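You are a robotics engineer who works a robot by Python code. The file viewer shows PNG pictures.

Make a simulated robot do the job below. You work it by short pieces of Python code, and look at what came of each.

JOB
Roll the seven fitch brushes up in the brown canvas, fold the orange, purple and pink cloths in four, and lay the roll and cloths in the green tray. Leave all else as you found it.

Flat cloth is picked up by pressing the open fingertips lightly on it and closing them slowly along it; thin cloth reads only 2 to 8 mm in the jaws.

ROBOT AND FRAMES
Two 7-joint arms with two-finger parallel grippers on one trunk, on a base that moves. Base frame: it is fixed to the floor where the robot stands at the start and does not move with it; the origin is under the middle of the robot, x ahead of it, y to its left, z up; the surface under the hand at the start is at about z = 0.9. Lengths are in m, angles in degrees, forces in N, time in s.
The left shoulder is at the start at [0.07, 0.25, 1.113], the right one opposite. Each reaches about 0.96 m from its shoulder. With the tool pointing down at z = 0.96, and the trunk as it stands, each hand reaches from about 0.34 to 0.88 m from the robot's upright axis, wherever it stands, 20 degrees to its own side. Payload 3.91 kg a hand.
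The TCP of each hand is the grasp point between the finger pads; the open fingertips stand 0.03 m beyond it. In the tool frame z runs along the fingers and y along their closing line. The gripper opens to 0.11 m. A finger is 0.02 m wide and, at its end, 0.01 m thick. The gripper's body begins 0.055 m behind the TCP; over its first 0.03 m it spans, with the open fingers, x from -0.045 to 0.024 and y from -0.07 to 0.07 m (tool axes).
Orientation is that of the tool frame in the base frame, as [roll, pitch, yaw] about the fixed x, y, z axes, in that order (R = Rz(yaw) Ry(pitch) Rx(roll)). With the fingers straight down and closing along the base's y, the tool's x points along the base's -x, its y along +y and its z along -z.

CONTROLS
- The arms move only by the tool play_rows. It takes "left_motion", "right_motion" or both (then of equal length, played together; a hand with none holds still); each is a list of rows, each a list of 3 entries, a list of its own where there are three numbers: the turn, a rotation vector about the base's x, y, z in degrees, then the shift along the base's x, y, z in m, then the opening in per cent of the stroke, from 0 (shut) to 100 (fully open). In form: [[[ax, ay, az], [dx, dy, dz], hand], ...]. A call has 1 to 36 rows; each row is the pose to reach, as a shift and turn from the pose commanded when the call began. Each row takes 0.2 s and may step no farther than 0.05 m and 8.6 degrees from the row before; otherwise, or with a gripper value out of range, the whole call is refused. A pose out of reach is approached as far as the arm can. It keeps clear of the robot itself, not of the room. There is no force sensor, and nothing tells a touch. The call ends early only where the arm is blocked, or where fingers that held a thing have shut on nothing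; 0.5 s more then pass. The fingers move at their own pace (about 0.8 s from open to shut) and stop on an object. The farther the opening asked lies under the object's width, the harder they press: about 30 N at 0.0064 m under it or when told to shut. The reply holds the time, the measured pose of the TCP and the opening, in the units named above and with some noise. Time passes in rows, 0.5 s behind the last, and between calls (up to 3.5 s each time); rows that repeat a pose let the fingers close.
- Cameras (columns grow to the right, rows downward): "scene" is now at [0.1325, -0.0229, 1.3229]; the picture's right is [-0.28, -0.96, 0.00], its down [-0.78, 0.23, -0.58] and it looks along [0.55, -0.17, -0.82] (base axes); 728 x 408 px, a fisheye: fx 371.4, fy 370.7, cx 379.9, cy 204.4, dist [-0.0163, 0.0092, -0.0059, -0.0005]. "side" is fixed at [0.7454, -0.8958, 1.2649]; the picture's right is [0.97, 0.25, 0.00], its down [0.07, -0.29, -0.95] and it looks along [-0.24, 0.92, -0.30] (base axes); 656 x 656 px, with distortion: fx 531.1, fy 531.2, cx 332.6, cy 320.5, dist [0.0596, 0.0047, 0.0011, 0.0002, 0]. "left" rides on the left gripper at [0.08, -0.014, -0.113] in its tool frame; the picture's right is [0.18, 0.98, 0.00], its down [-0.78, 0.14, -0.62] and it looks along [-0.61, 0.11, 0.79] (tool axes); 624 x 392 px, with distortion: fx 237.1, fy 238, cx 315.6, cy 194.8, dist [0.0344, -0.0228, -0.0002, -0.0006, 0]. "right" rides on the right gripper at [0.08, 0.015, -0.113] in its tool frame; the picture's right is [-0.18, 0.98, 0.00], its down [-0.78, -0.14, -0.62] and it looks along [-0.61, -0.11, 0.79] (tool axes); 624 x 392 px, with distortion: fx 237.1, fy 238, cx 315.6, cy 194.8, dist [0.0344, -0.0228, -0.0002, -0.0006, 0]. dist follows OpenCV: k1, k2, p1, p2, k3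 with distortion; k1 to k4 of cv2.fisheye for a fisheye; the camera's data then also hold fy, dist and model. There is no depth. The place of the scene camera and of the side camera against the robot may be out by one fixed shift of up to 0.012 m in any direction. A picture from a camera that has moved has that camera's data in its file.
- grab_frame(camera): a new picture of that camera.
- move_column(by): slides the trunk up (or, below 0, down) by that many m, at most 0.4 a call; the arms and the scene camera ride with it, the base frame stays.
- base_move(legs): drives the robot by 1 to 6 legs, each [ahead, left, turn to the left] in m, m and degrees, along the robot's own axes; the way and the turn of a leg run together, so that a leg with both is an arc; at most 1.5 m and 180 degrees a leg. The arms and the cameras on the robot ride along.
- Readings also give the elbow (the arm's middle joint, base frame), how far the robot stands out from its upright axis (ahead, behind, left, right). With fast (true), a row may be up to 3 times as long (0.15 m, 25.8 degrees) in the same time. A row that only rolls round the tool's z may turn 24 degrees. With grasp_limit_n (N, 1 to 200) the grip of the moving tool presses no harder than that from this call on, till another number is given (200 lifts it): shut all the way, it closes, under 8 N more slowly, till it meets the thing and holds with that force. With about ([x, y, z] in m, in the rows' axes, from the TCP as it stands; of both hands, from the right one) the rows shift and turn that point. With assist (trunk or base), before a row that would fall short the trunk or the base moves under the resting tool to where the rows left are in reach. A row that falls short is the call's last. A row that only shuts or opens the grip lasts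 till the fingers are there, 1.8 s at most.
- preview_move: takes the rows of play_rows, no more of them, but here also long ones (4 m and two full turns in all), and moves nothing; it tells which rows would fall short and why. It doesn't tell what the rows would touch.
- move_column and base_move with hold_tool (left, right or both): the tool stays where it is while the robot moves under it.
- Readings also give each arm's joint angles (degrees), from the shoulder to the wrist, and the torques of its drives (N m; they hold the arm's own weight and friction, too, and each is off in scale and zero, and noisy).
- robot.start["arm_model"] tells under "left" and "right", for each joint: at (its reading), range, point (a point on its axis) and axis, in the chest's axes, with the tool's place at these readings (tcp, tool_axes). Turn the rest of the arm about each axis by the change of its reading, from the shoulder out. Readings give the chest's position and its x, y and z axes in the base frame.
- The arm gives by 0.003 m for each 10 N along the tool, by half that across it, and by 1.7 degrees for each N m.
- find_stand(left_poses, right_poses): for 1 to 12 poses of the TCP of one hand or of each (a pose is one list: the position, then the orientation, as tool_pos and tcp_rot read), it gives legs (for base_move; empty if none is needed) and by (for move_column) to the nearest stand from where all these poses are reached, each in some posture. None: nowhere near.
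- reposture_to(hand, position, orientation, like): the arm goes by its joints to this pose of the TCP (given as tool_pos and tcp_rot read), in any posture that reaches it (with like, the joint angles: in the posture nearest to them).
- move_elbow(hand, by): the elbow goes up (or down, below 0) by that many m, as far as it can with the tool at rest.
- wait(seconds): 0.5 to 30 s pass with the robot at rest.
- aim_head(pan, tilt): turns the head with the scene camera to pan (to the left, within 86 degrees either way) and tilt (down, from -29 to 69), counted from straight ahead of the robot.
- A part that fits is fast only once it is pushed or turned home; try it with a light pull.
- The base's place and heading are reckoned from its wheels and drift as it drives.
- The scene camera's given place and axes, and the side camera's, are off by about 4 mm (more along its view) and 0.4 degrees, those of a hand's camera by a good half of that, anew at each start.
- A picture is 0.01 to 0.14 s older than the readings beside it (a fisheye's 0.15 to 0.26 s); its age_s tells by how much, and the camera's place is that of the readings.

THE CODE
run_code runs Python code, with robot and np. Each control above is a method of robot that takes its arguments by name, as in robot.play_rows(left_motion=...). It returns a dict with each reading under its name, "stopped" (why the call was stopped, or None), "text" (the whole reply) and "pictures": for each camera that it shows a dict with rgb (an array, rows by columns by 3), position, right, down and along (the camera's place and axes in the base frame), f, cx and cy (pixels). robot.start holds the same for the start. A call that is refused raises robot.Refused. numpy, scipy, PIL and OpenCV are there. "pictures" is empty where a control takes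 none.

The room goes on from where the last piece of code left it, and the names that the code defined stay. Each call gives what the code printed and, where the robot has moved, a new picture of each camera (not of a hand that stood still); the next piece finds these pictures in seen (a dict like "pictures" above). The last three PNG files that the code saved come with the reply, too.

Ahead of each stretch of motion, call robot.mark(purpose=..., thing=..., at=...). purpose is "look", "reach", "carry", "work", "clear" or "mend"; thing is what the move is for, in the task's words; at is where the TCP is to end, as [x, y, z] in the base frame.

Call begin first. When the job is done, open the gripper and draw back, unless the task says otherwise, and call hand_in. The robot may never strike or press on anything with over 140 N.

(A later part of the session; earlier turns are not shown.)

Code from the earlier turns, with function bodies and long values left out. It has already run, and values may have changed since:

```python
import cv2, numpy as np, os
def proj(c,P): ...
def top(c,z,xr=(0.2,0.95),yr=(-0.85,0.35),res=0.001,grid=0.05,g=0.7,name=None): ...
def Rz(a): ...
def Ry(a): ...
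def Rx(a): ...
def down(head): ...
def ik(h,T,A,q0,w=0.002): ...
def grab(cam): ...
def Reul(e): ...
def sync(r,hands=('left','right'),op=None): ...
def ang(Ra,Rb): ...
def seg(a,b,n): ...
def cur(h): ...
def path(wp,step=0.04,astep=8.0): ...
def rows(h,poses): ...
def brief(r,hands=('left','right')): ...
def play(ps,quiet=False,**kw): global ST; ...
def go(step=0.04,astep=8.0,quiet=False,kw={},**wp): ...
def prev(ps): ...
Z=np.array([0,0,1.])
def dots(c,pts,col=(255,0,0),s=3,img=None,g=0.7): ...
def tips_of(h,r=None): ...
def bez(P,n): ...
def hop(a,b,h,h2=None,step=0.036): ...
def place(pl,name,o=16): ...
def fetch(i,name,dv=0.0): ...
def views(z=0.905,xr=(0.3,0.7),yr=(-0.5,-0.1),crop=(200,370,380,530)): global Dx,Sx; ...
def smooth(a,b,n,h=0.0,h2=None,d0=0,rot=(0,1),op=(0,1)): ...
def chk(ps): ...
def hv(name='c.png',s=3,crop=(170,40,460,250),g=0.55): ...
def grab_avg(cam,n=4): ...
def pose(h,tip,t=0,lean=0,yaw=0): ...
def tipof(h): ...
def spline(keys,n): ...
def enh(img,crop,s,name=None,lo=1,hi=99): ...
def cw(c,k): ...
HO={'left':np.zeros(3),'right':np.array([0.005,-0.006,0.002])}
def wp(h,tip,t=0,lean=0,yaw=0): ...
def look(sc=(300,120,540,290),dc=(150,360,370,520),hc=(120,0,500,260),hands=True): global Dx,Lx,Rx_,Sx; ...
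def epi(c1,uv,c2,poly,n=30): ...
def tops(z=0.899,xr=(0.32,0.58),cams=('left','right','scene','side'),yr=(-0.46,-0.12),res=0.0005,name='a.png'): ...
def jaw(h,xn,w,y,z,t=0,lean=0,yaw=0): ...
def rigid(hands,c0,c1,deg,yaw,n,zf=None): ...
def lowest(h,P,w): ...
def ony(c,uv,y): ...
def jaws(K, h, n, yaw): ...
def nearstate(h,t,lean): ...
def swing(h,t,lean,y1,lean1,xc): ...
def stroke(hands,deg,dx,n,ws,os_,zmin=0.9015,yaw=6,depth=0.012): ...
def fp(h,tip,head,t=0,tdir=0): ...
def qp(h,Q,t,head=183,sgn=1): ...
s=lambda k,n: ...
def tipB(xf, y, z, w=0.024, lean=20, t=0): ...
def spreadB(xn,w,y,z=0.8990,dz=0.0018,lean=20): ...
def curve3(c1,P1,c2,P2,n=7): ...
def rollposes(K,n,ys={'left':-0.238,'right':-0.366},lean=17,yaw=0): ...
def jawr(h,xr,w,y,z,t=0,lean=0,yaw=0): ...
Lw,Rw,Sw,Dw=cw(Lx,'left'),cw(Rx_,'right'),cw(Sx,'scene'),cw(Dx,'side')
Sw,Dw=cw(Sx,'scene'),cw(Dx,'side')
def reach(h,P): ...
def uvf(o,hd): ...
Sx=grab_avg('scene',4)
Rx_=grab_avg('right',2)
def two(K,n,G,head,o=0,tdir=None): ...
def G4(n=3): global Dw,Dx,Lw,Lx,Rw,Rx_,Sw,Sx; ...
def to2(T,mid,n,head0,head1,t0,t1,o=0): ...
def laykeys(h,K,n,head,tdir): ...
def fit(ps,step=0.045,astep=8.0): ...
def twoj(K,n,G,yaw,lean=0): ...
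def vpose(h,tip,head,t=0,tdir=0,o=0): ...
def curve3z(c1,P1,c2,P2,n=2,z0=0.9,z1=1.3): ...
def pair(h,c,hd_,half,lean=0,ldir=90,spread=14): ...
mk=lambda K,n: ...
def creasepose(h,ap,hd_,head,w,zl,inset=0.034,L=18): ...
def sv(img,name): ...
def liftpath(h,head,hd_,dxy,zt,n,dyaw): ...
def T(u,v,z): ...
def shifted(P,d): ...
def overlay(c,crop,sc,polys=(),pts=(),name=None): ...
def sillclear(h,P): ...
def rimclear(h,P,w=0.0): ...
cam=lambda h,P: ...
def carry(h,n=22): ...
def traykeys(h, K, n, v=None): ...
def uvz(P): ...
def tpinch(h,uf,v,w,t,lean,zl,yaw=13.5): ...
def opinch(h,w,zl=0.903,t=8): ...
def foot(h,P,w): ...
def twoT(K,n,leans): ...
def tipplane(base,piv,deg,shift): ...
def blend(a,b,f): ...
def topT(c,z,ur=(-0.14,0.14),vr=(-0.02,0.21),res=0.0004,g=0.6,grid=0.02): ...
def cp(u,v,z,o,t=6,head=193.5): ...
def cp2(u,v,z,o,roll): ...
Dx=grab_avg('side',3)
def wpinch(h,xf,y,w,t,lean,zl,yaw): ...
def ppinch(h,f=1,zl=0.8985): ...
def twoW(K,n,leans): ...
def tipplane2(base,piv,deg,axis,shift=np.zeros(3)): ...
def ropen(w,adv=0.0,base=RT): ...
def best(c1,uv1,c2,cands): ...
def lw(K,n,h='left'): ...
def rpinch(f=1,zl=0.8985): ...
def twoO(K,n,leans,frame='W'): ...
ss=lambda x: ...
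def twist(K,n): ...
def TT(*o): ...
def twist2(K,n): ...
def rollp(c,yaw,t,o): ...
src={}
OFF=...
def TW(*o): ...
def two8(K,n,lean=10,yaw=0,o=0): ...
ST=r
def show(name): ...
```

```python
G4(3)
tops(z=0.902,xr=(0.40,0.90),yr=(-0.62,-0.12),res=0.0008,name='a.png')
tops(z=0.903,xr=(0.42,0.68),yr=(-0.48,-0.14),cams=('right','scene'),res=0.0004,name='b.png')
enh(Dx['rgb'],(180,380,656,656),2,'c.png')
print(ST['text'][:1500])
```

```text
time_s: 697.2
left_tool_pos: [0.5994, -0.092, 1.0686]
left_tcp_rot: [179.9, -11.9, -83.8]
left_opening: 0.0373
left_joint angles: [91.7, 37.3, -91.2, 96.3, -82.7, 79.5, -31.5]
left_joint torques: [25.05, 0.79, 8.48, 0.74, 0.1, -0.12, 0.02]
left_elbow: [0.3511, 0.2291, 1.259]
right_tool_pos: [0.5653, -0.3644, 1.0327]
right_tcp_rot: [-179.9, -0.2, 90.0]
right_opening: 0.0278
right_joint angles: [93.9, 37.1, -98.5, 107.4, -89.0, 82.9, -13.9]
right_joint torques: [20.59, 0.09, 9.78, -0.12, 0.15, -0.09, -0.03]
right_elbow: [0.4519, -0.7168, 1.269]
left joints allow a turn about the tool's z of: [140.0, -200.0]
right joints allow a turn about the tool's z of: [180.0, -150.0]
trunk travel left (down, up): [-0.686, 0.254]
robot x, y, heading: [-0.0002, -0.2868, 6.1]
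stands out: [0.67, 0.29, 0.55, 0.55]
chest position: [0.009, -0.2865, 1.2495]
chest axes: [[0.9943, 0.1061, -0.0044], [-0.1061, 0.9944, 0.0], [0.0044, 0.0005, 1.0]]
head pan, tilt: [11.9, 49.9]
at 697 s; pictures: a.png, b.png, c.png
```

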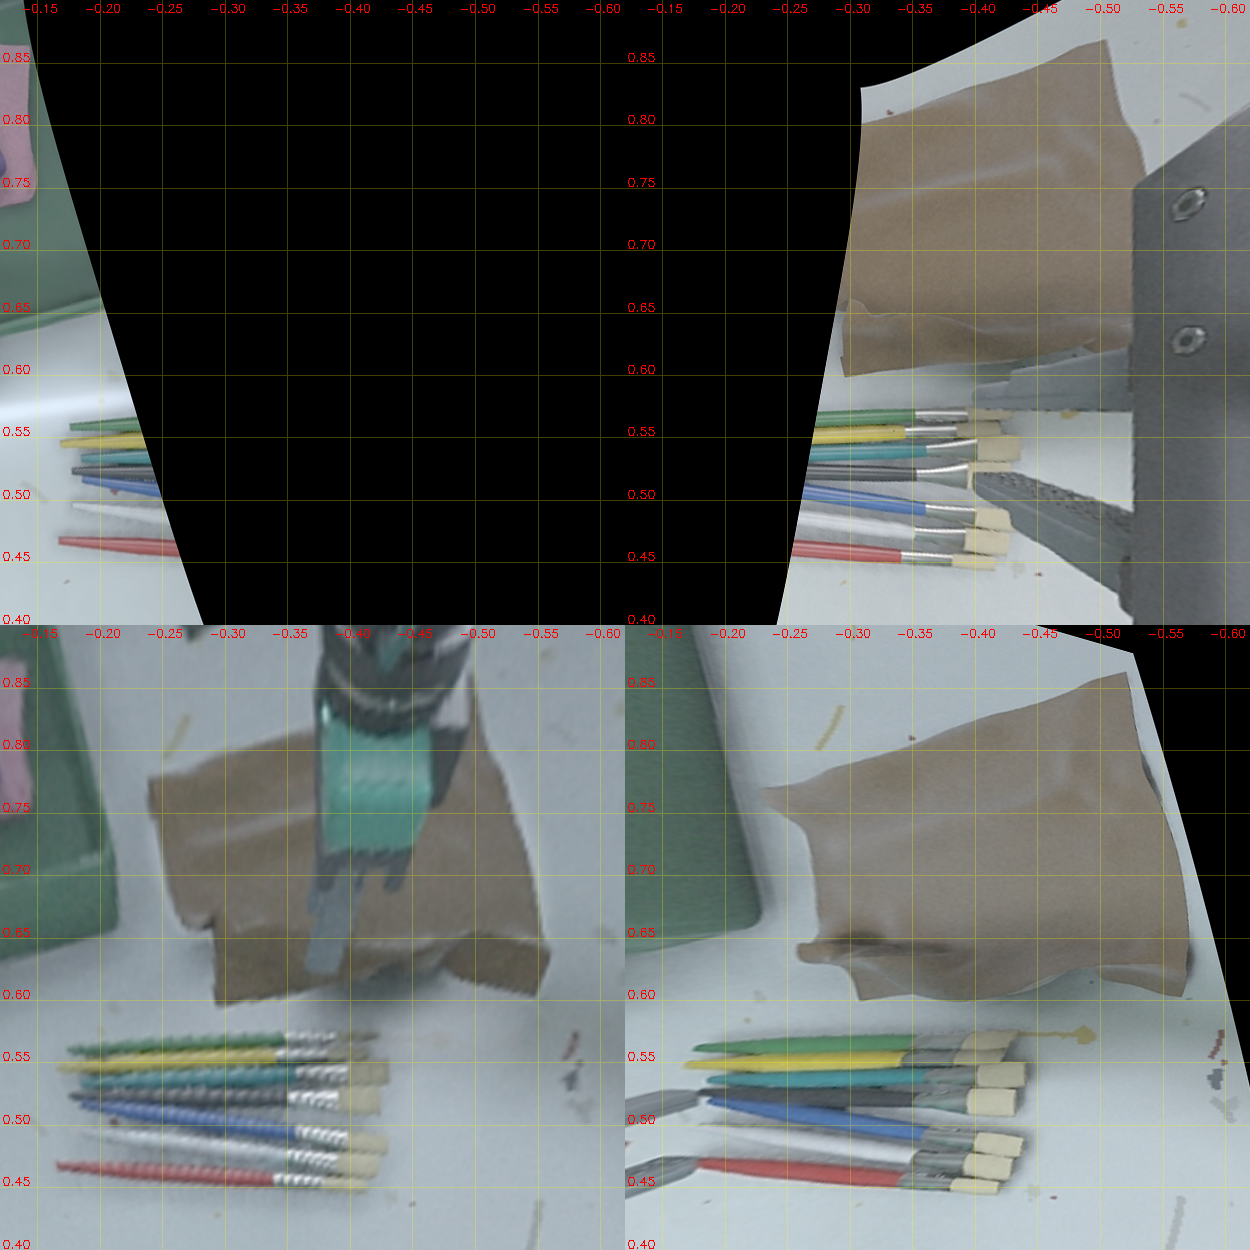

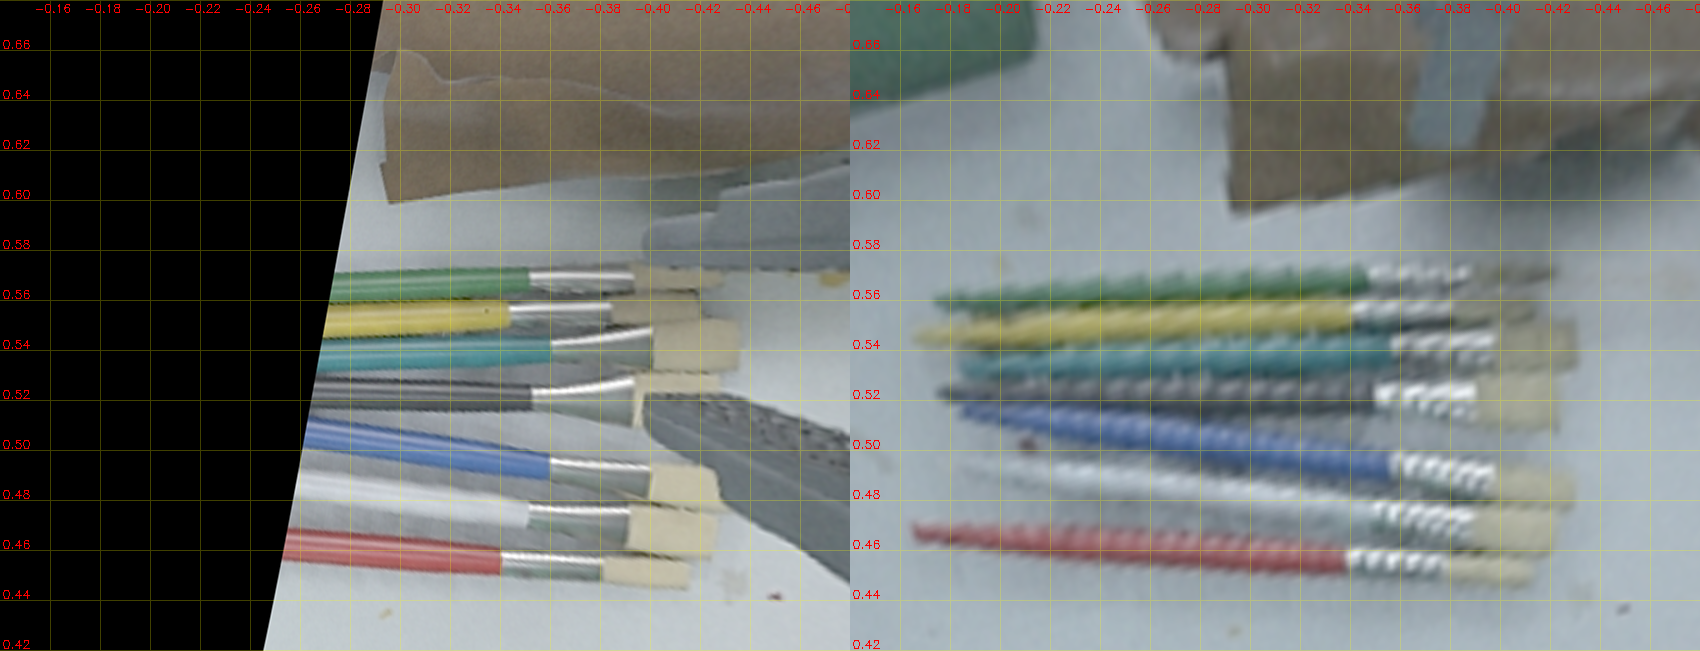

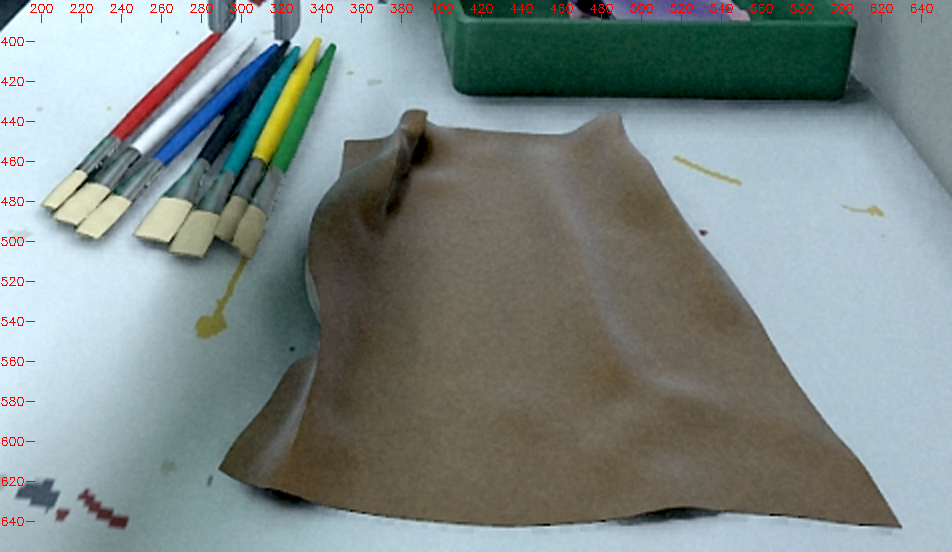

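```python
P0=robot.start['pictures']
a=top(cw(P0['scene'],'scene'),0.899,xr=(0.28,0.70),yr=(-0.52,-0.08),res=0.0006,grid=0.02,g=0.6)
b=top(cw(P0['side'],'side'),0.899,xr=(0.28,0.70),yr=(-0.52,-0.08),res=0.0006,grid=0.02,g=0.6)
sv(np.hstack([a,b]),'a.png')
enh(Sx['rgb'],(440,130,620,260),6,'b.png')
enh(Rx_['rgb'],(330,0,624,240),4,'c.png')
```

```text
at 697 s; pictures: a.png, b.png, c.png
```

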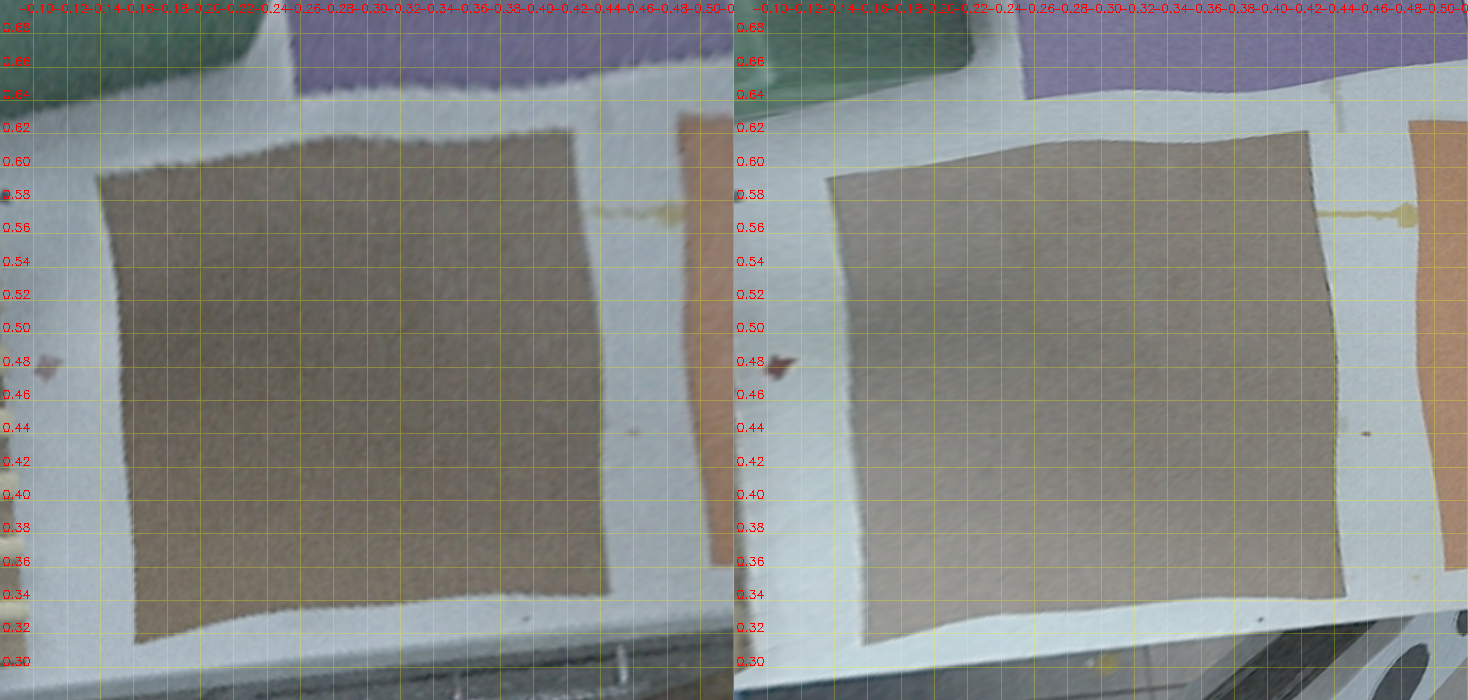

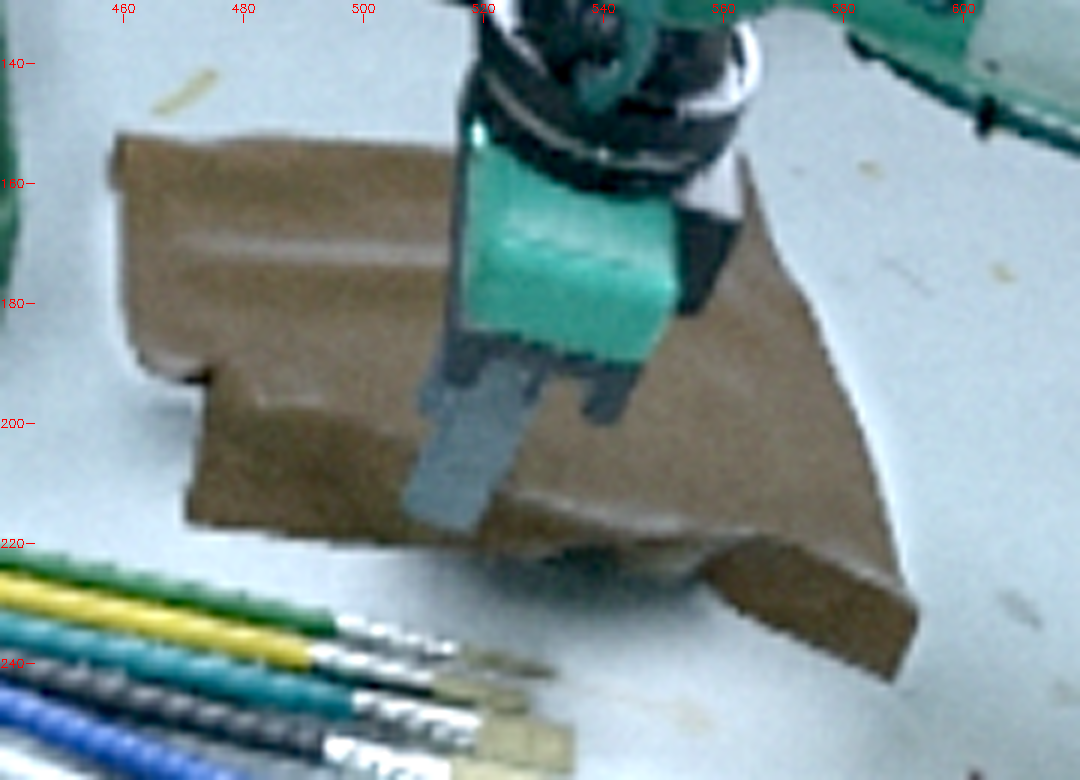

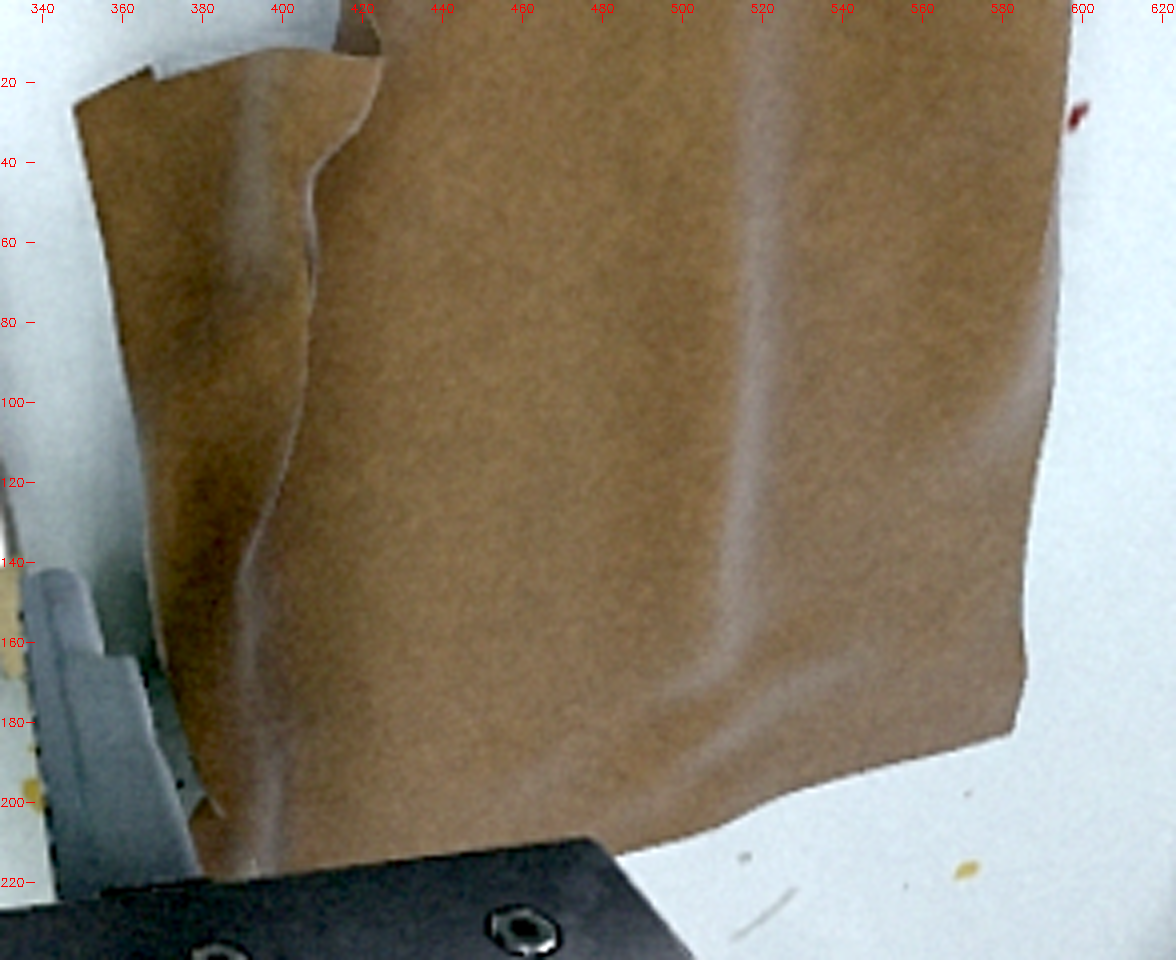

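```python
print('crest',TW((Rw,(424,14)),(Dw,(391,435)),(Sw,(474,193))) )
def rp(h,c,yaw,w,t=0,lean=0): return wp(h,np.array(c,float),t,lean,yaw)+(w/0.11*100,)
def mark(p,th,P): robot.mark(purpose=p,thing=th,at=[round(float(x),4) for x in P[0]])
def up(P,dz,o=None): return (P[0]+Z*dz,P[1],P[2] if o is None else o)
GR=rp('right',(0.4595,-0.252,0.8992),-4,0.021)
ps={'right':smooth(cur('right'),up(GR,0.022),8,0.0,0.035)}
chk(ps); r=prev(ps)
if 'every row' in r['text']:
    mark('reach','red fitch brush',GR)
    play(ps); G4(2)
    F=foot('right',up(GR,0.004),0.021)
    overlay(Rw,(200,0,440,200),5,F,name='a.png')
    tops(0.903,xr=(0.42,0.60),yr=(-0.32,-0.14),cams=('right','left'),res=0.0003,name='b.png')
```

```text
crest (array([ 0.648, -0.293,  0.921]), [0.0064, 0.0019, 0.0056])
right 8 max step 0.028 max turn 0.5
every row is in reach
right [ 0.4645 -0.2564  0.9541] [-179.9, 0.1, 86.3] open 0.0218 err [0.     0.0016 0.0009] aerr 0.3 q [86.6, 21.9, -102.8, 112.3, -98.5, 78.3, 11.4] tq [20.47, 0.43, 9.77, 1.67, 0.21, 0.0, -0.02]
at 700 s; pictures: scene, right, side, a.png, b.png
```

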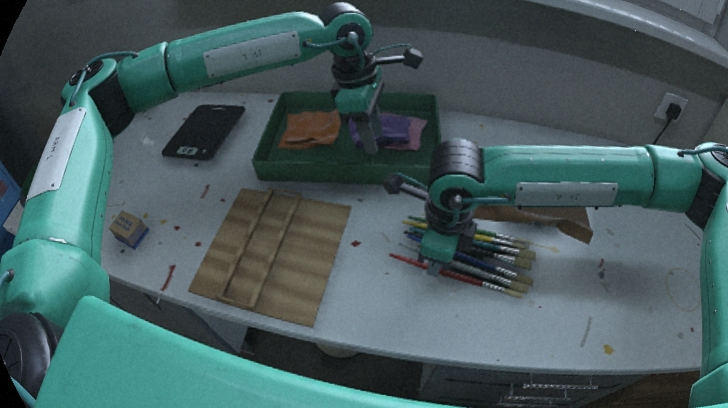

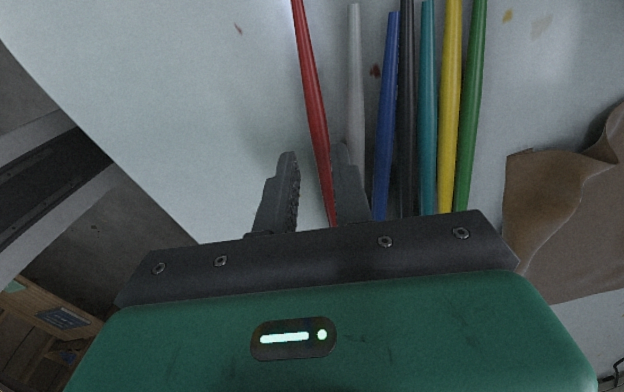

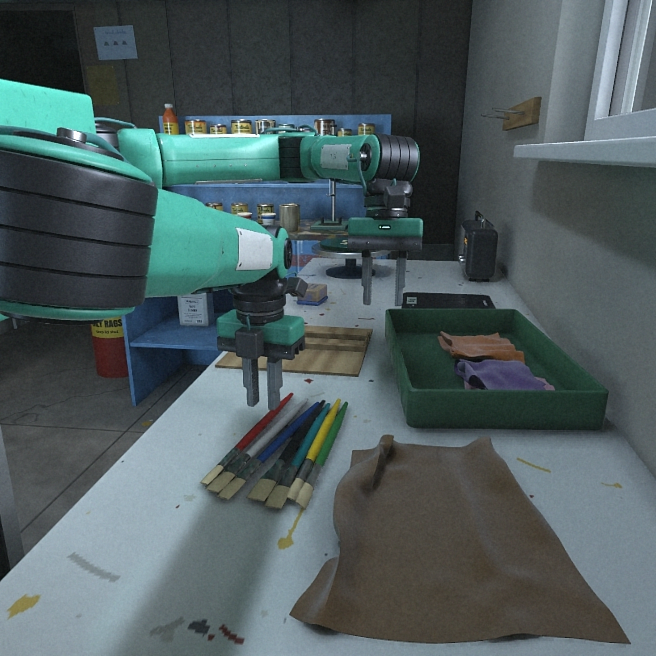

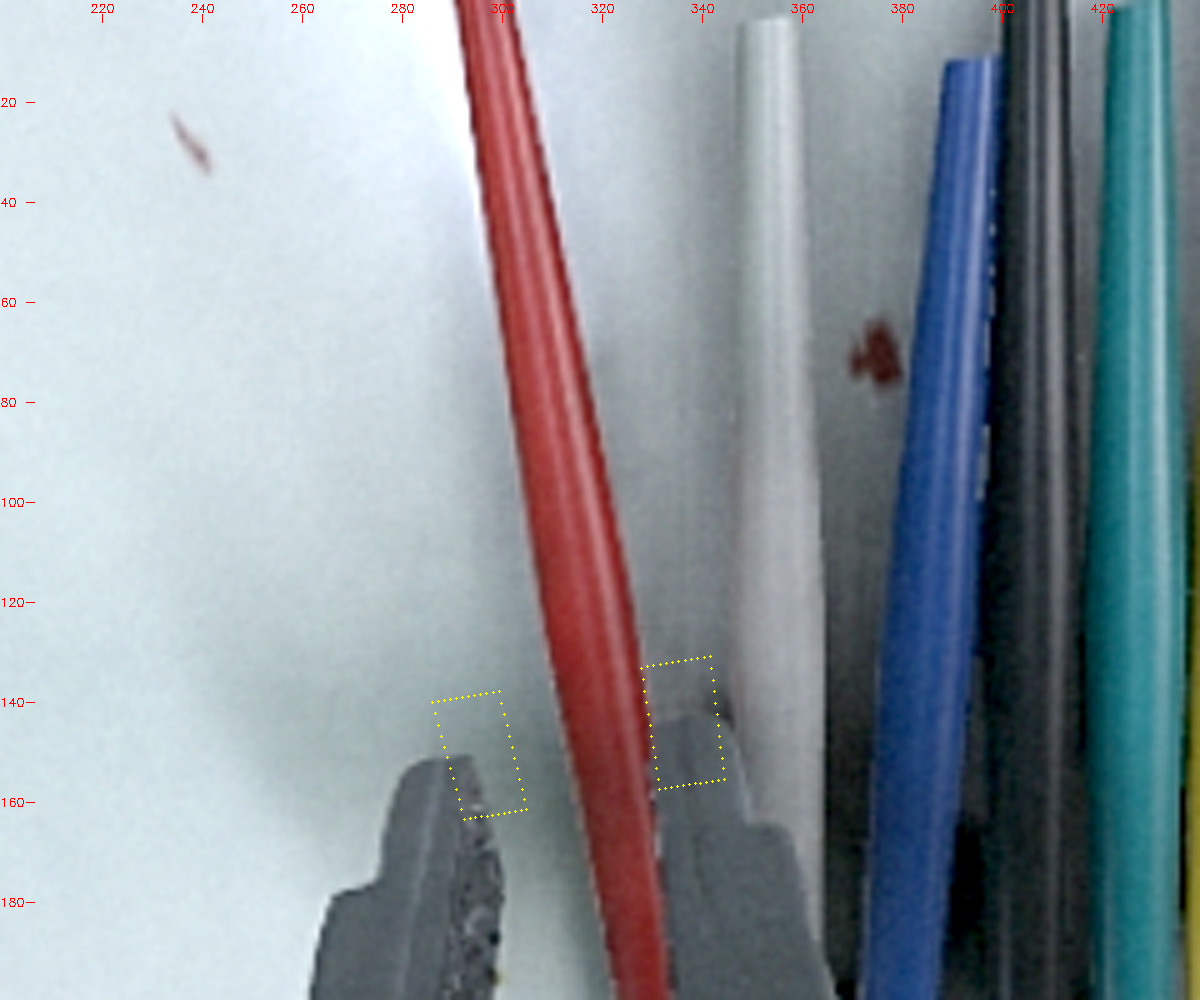

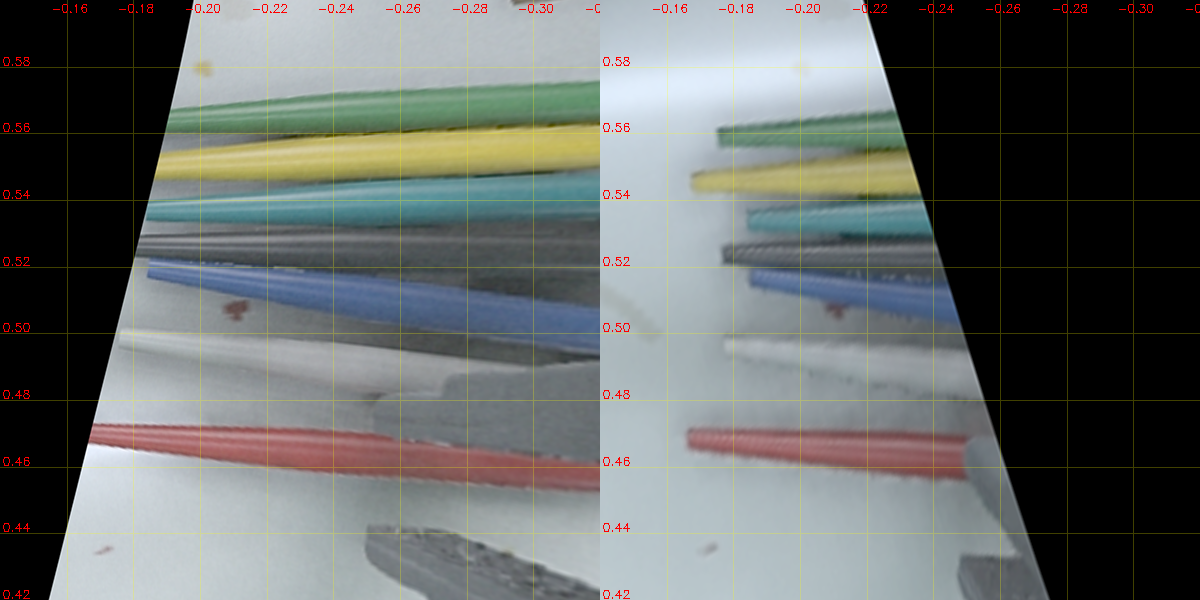

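```python
F=foot('right',cur('right'),0.0218); print([proj(Rw,np.array(f)).round(1).tolist() for f in F])
GR=rp('right',(0.4608,-0.252,0.8992),-4,0.021)
a=cur('right')
ps={'right':[up(GR,0.014),up(GR,0.006),up(GR,0.001),GR]}
mark('reach','red fitch brush',GR)
r=play(ps)
if r['right_tool_pos'][2]-GR[0][2]<0.0025:
    r=play({'right':[up(GR,0,0),up(GR,0,0)]},grasp_limit_n=25)
G4(1); enh(Rx_['rgb'],(200,0,440,200),4,'a.png')
```

```text
[[[303.4, 174.3], [297.2, 149.6], [282.8, 151.9], [289.9, 176.3]], [[333.3, 169.8], [329.4, 144.4], [344.5, 141.9], [347.3, 167.7]]]
right [ 0.4654 -0.2565  0.9317] [-179.9, 0.2, 86.3] open 0.0218 err [-0.0004  0.0015  0.0005] aerr 0.4 q [84.7, 21.5, -104.1, 111.1, -100.7, 77.0, 11.2] tq [19.84, -0.43, 9.21, 1.42, 0.04, -0.15, -0.03]
right [ 0.4656 -0.2566  0.9321] [179.9, 0.1, 85.9] open 0.012 err [-0.0002  0.0014  0.0009] aerr 0.2 q [84.7, 21.6, -104.1, 111.3, -101.0, 77.0, 11.8] tq [20.87, 1.02, 9.13, 1.38, 0.1, -0.18, 0.03]
at 702 s; pictures: scene, right, side, a.png
```

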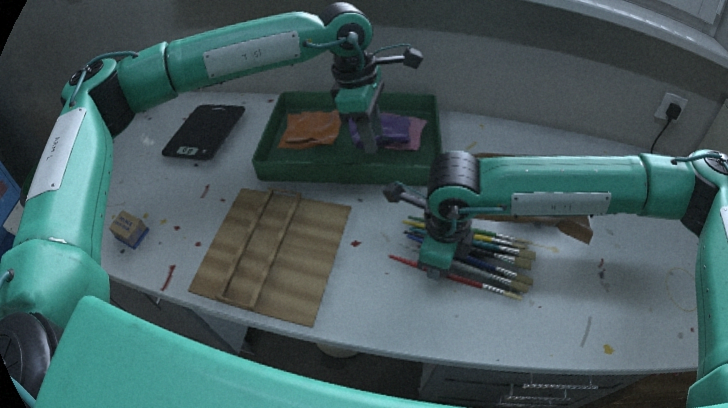

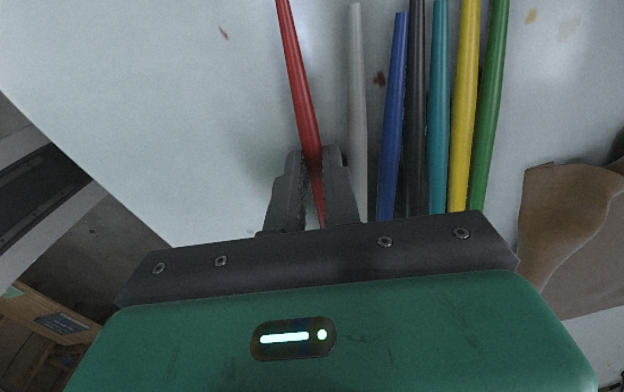

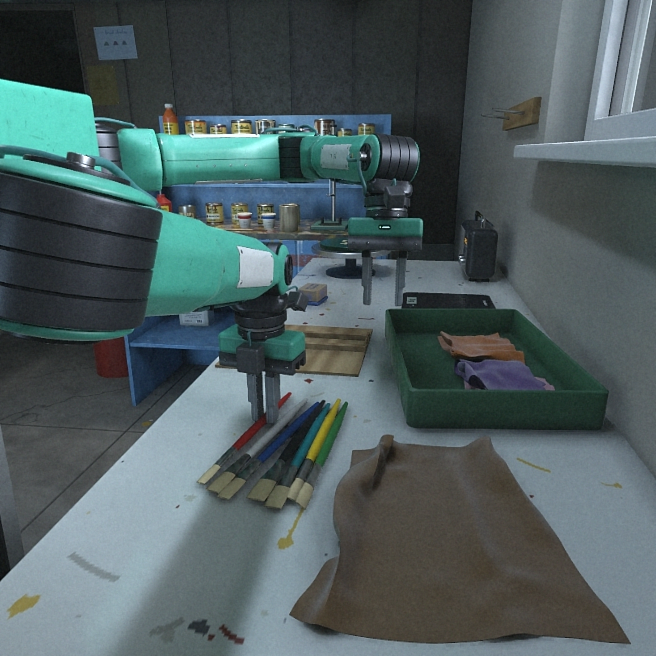

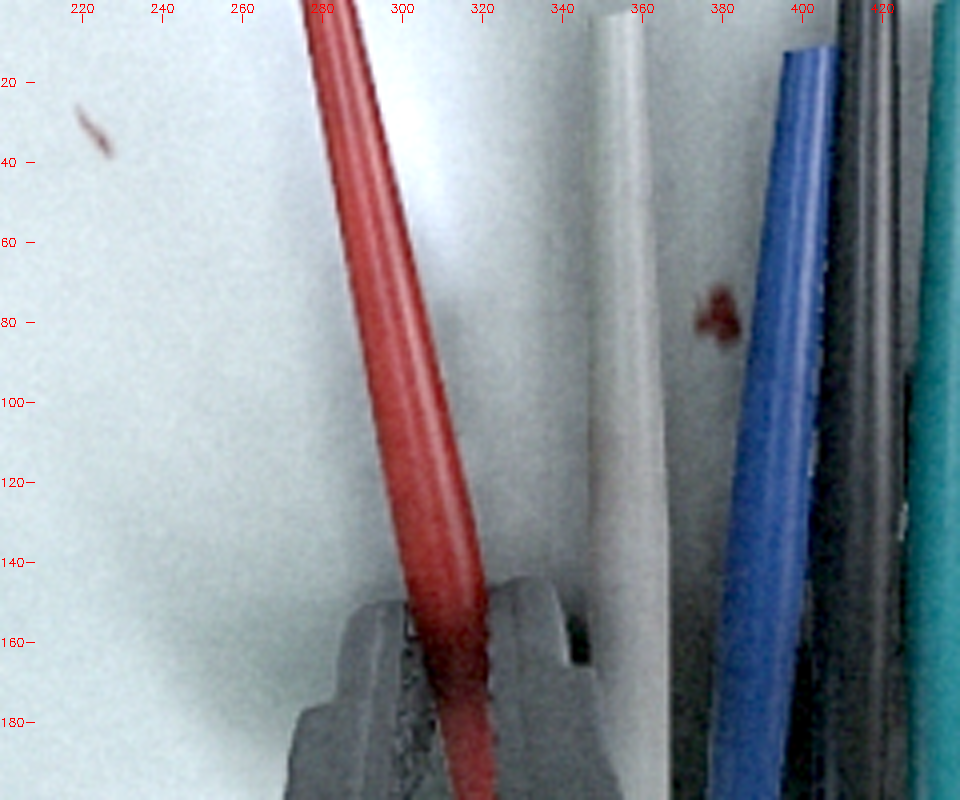

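```python
CO=np.array([0.865,-0.507,0.0]); CY=13.5
def CP(s,b,z):
    u,v=uvf(0,CY); return CO-u*s+v*b+Z*z
PL=rp('right',CP(0.097,0.192,0.945),CY,0)
ps={'right':smooth(cur('right'),PL,12,0.065,0.03,rot=(0.15,0.95))}
chk(ps); r=prev(ps); print([round(p[0][2]-0.032,3) for p in ps['right']],[round(p[0][0],3) for p in ps['right']])
if 'every row' in r['text']:
    mark('carry','red fitch brush',up(PL,-0.043))
    play(ps); G4(3)
    enh(Rx_['rgb'],(100,0,520,230),3,'a.png')
    tops(0.901,xr=(0.58,0.88),yr=(-0.42,-0.20),cams=('right','side'),res=0.0004,name='b.png')
```

```text
right 12 max step 0.035 max turn 1.8
every row is in reach
[np.float64(0.916), np.float64(0.936), np.float64(0.95), np.float64(0.958), np.float64(0.963), np.float64(0.966), np.float64(0.968), np.float64(0.969), np.float64(0.968), np.float64(0.966), np.float64(0.96), np.float64(0.945)] [np.float64(0.466), np.float64(0.473), np.float64(0.494), np.float64(0.523), np.float64(0.554), np.float64(0.587), np.float64(0.62), np.float64(0.652), np.float64(0.681), np.float64(0.706), np.float64(0.726), np.float64(0.731)]
right [ 0.7305 -0.3477  0.977 ] [179.9, 0.0, 103.5] open 0.012 err [-0.0004  0.0012  0.    ] aerr 0.1 q [87.7, 23.2, -98.4, 69.7, -89.0, 80.3, -50.7] tq [25.83, 0.71, 9.79, 0.1, 0.04, -0.19, 0.02]
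at 705 s; pictures: scene, right, side, a.png, b.png
```

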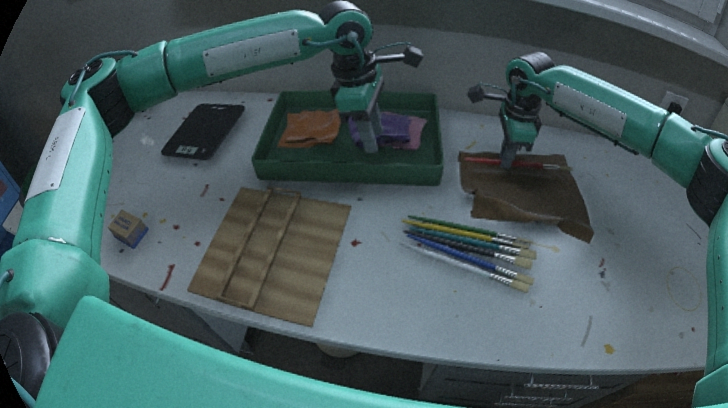

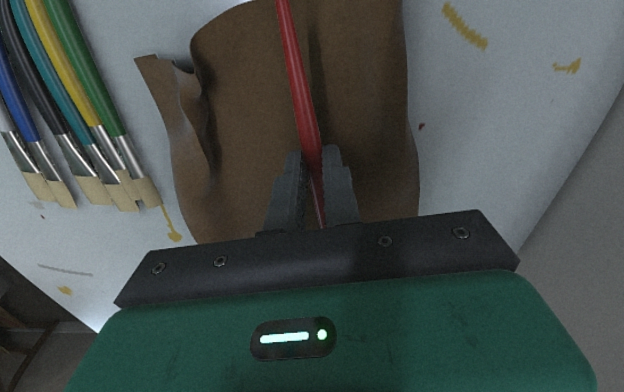

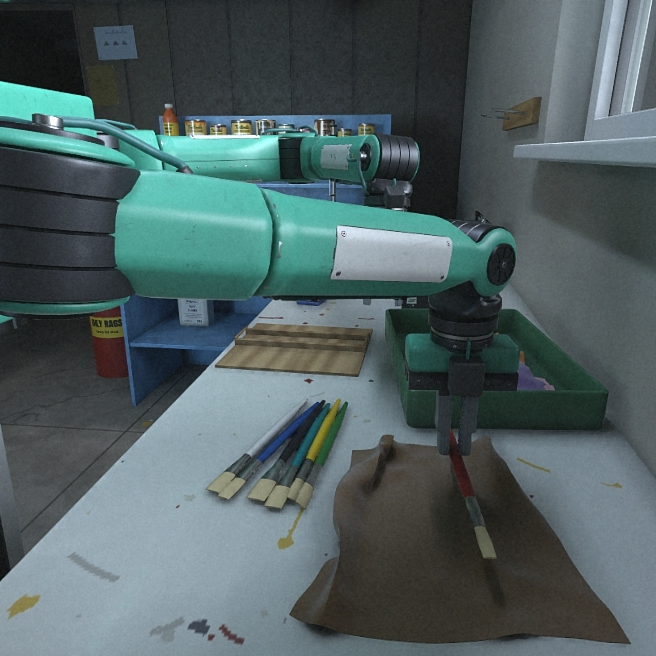

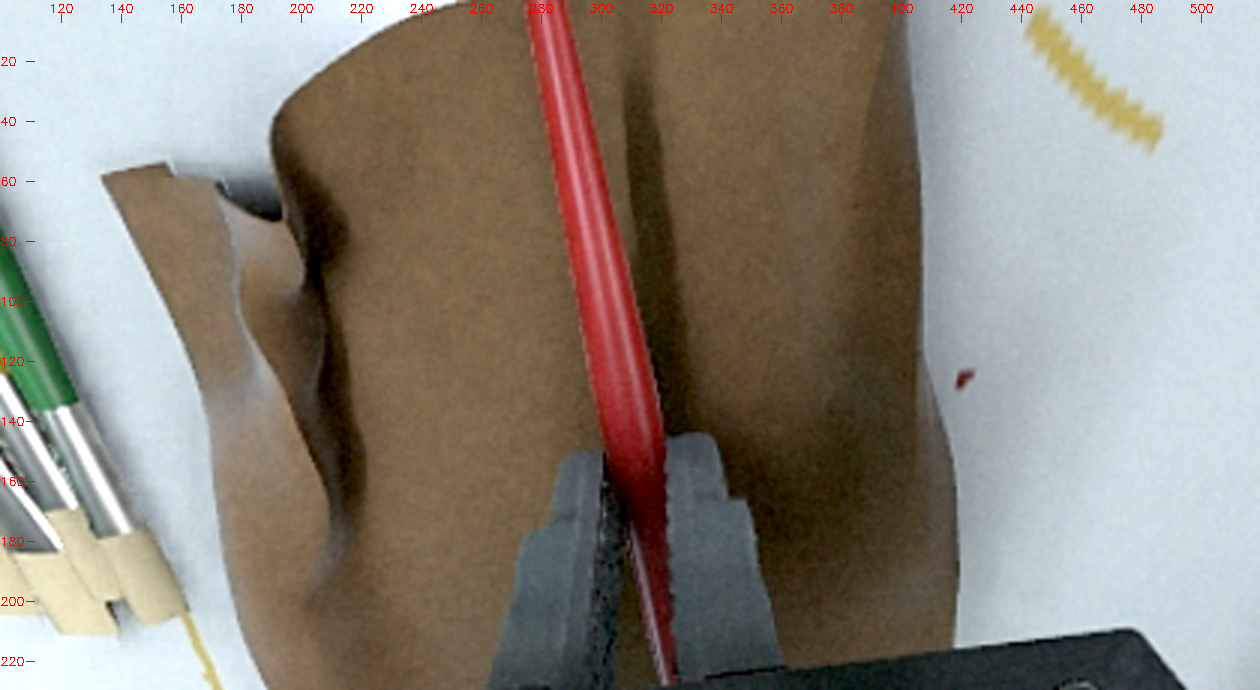

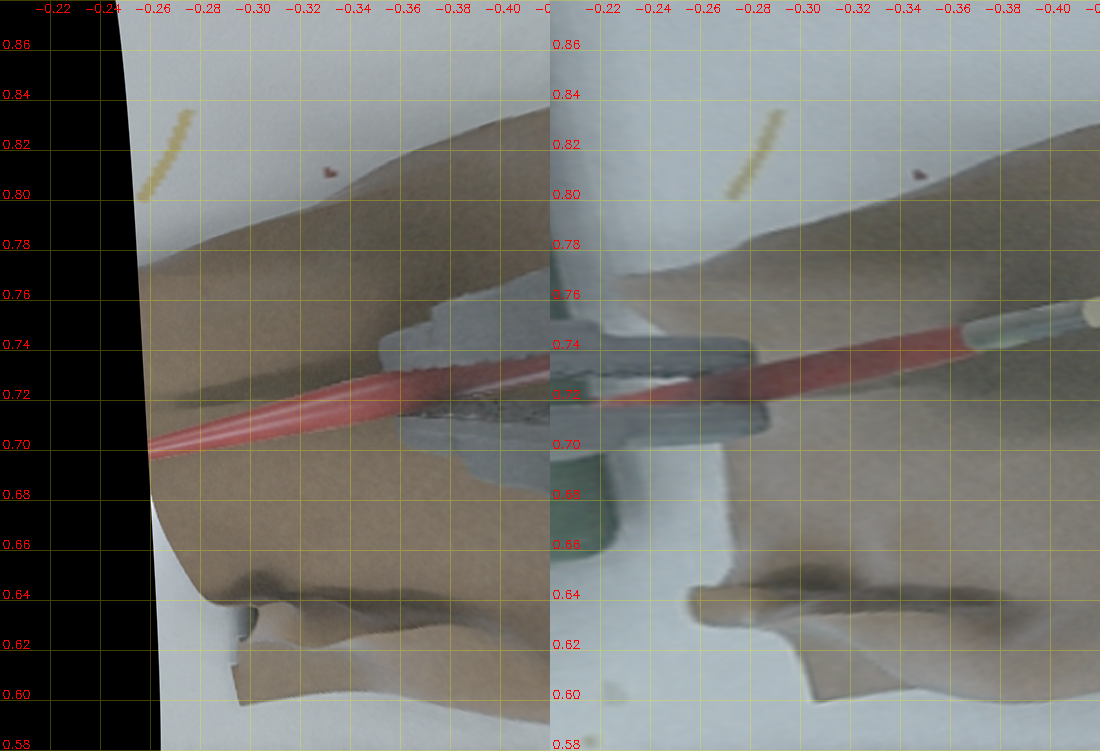

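```python
CY=14.5
PL=rp('right',CP(0.095,0.191,0.9016),CY,0)
a=cur('right')
ps={'right':[blend(a,PL,f) for f in (0.25,0.58,0.84,0.96,1.0)]+[up(PL,0,20),up(PL,0,20)]}
mark('carry','red fitch brush',PL)
r=play(ps)
GW=rp('right',(0.4915,-0.213,0.899),-7,0.017)
B=smooth(cur('right'),up(GW,0.02),13,0.07,0.05,rot=(0.15,0.9),op=(0.3,0.7))
LP=rp('left',(0.61,0.01,1.04),6,0.037,0,12)
A=smooth(cur('left'),LP,7); A+=[A[-1]]*6
ps={'left':A,'right':B}; chk(ps); r=prev(ps)
if 'every row' in r['text']:
    mark('reach','white fitch brush',GW)
    play(ps); G4(2)
    F=foot('right',up(GW,0.004),0.017)
    overlay(Rw,(230,0,470,200),5,F,name='a.png')
    tops(0.903,xr=(0.46,0.60),yr=(-0.30,-0.14),cams=('right',),res=0.0002,name='b.png')
    enh(Dx['rgb'],(330,410,656,656),3,'c.png')
```

```text
right [ 0.7301 -0.3503  0.9336] [-179.9, 0.1, 104.5] open 0.022 err [-0.0001  0.0016  0.    ] aerr 0.1 q [84.5, 22.4, -100.2, 67.8, -90.3, 76.6, -52.6] tq [25.98, 0.26, 8.77, 0.1, 0.19, -0.06, -0.04]
left 13 max step 0.020 max turn 0.0
right 13 max step 0.033 max turn 2.2
every row is in reach
left [0.6092 0.0179 1.0687] [-180.0, -11.9, -83.8] open 0.0373 err [-0.0001  0.0017 -0.0006] aerr 0.2 q [90.6, 47.0, -89.8, 92.9, -81.4, 82.0, -44.5] tq [23.12, -0.2, 8.56, 0.37, 0.1, -0.1, 0.03]
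right [ 0.4958 -0.2167  0.9513] [179.9, 0.1, 83.0] open 0.0159 err [-0.0007  0.0023  0.0003] aerr 0.1 q [86.5, 16.3, -102.2, 103.1, -96.7, 78.0, 11.0] tq [21.61, 0.28, 9.77, 0.91, 0.14, -0.06, -0.07]
at 710 s; pictures: scene, right, left, side, a.png, b.png, c.png
```

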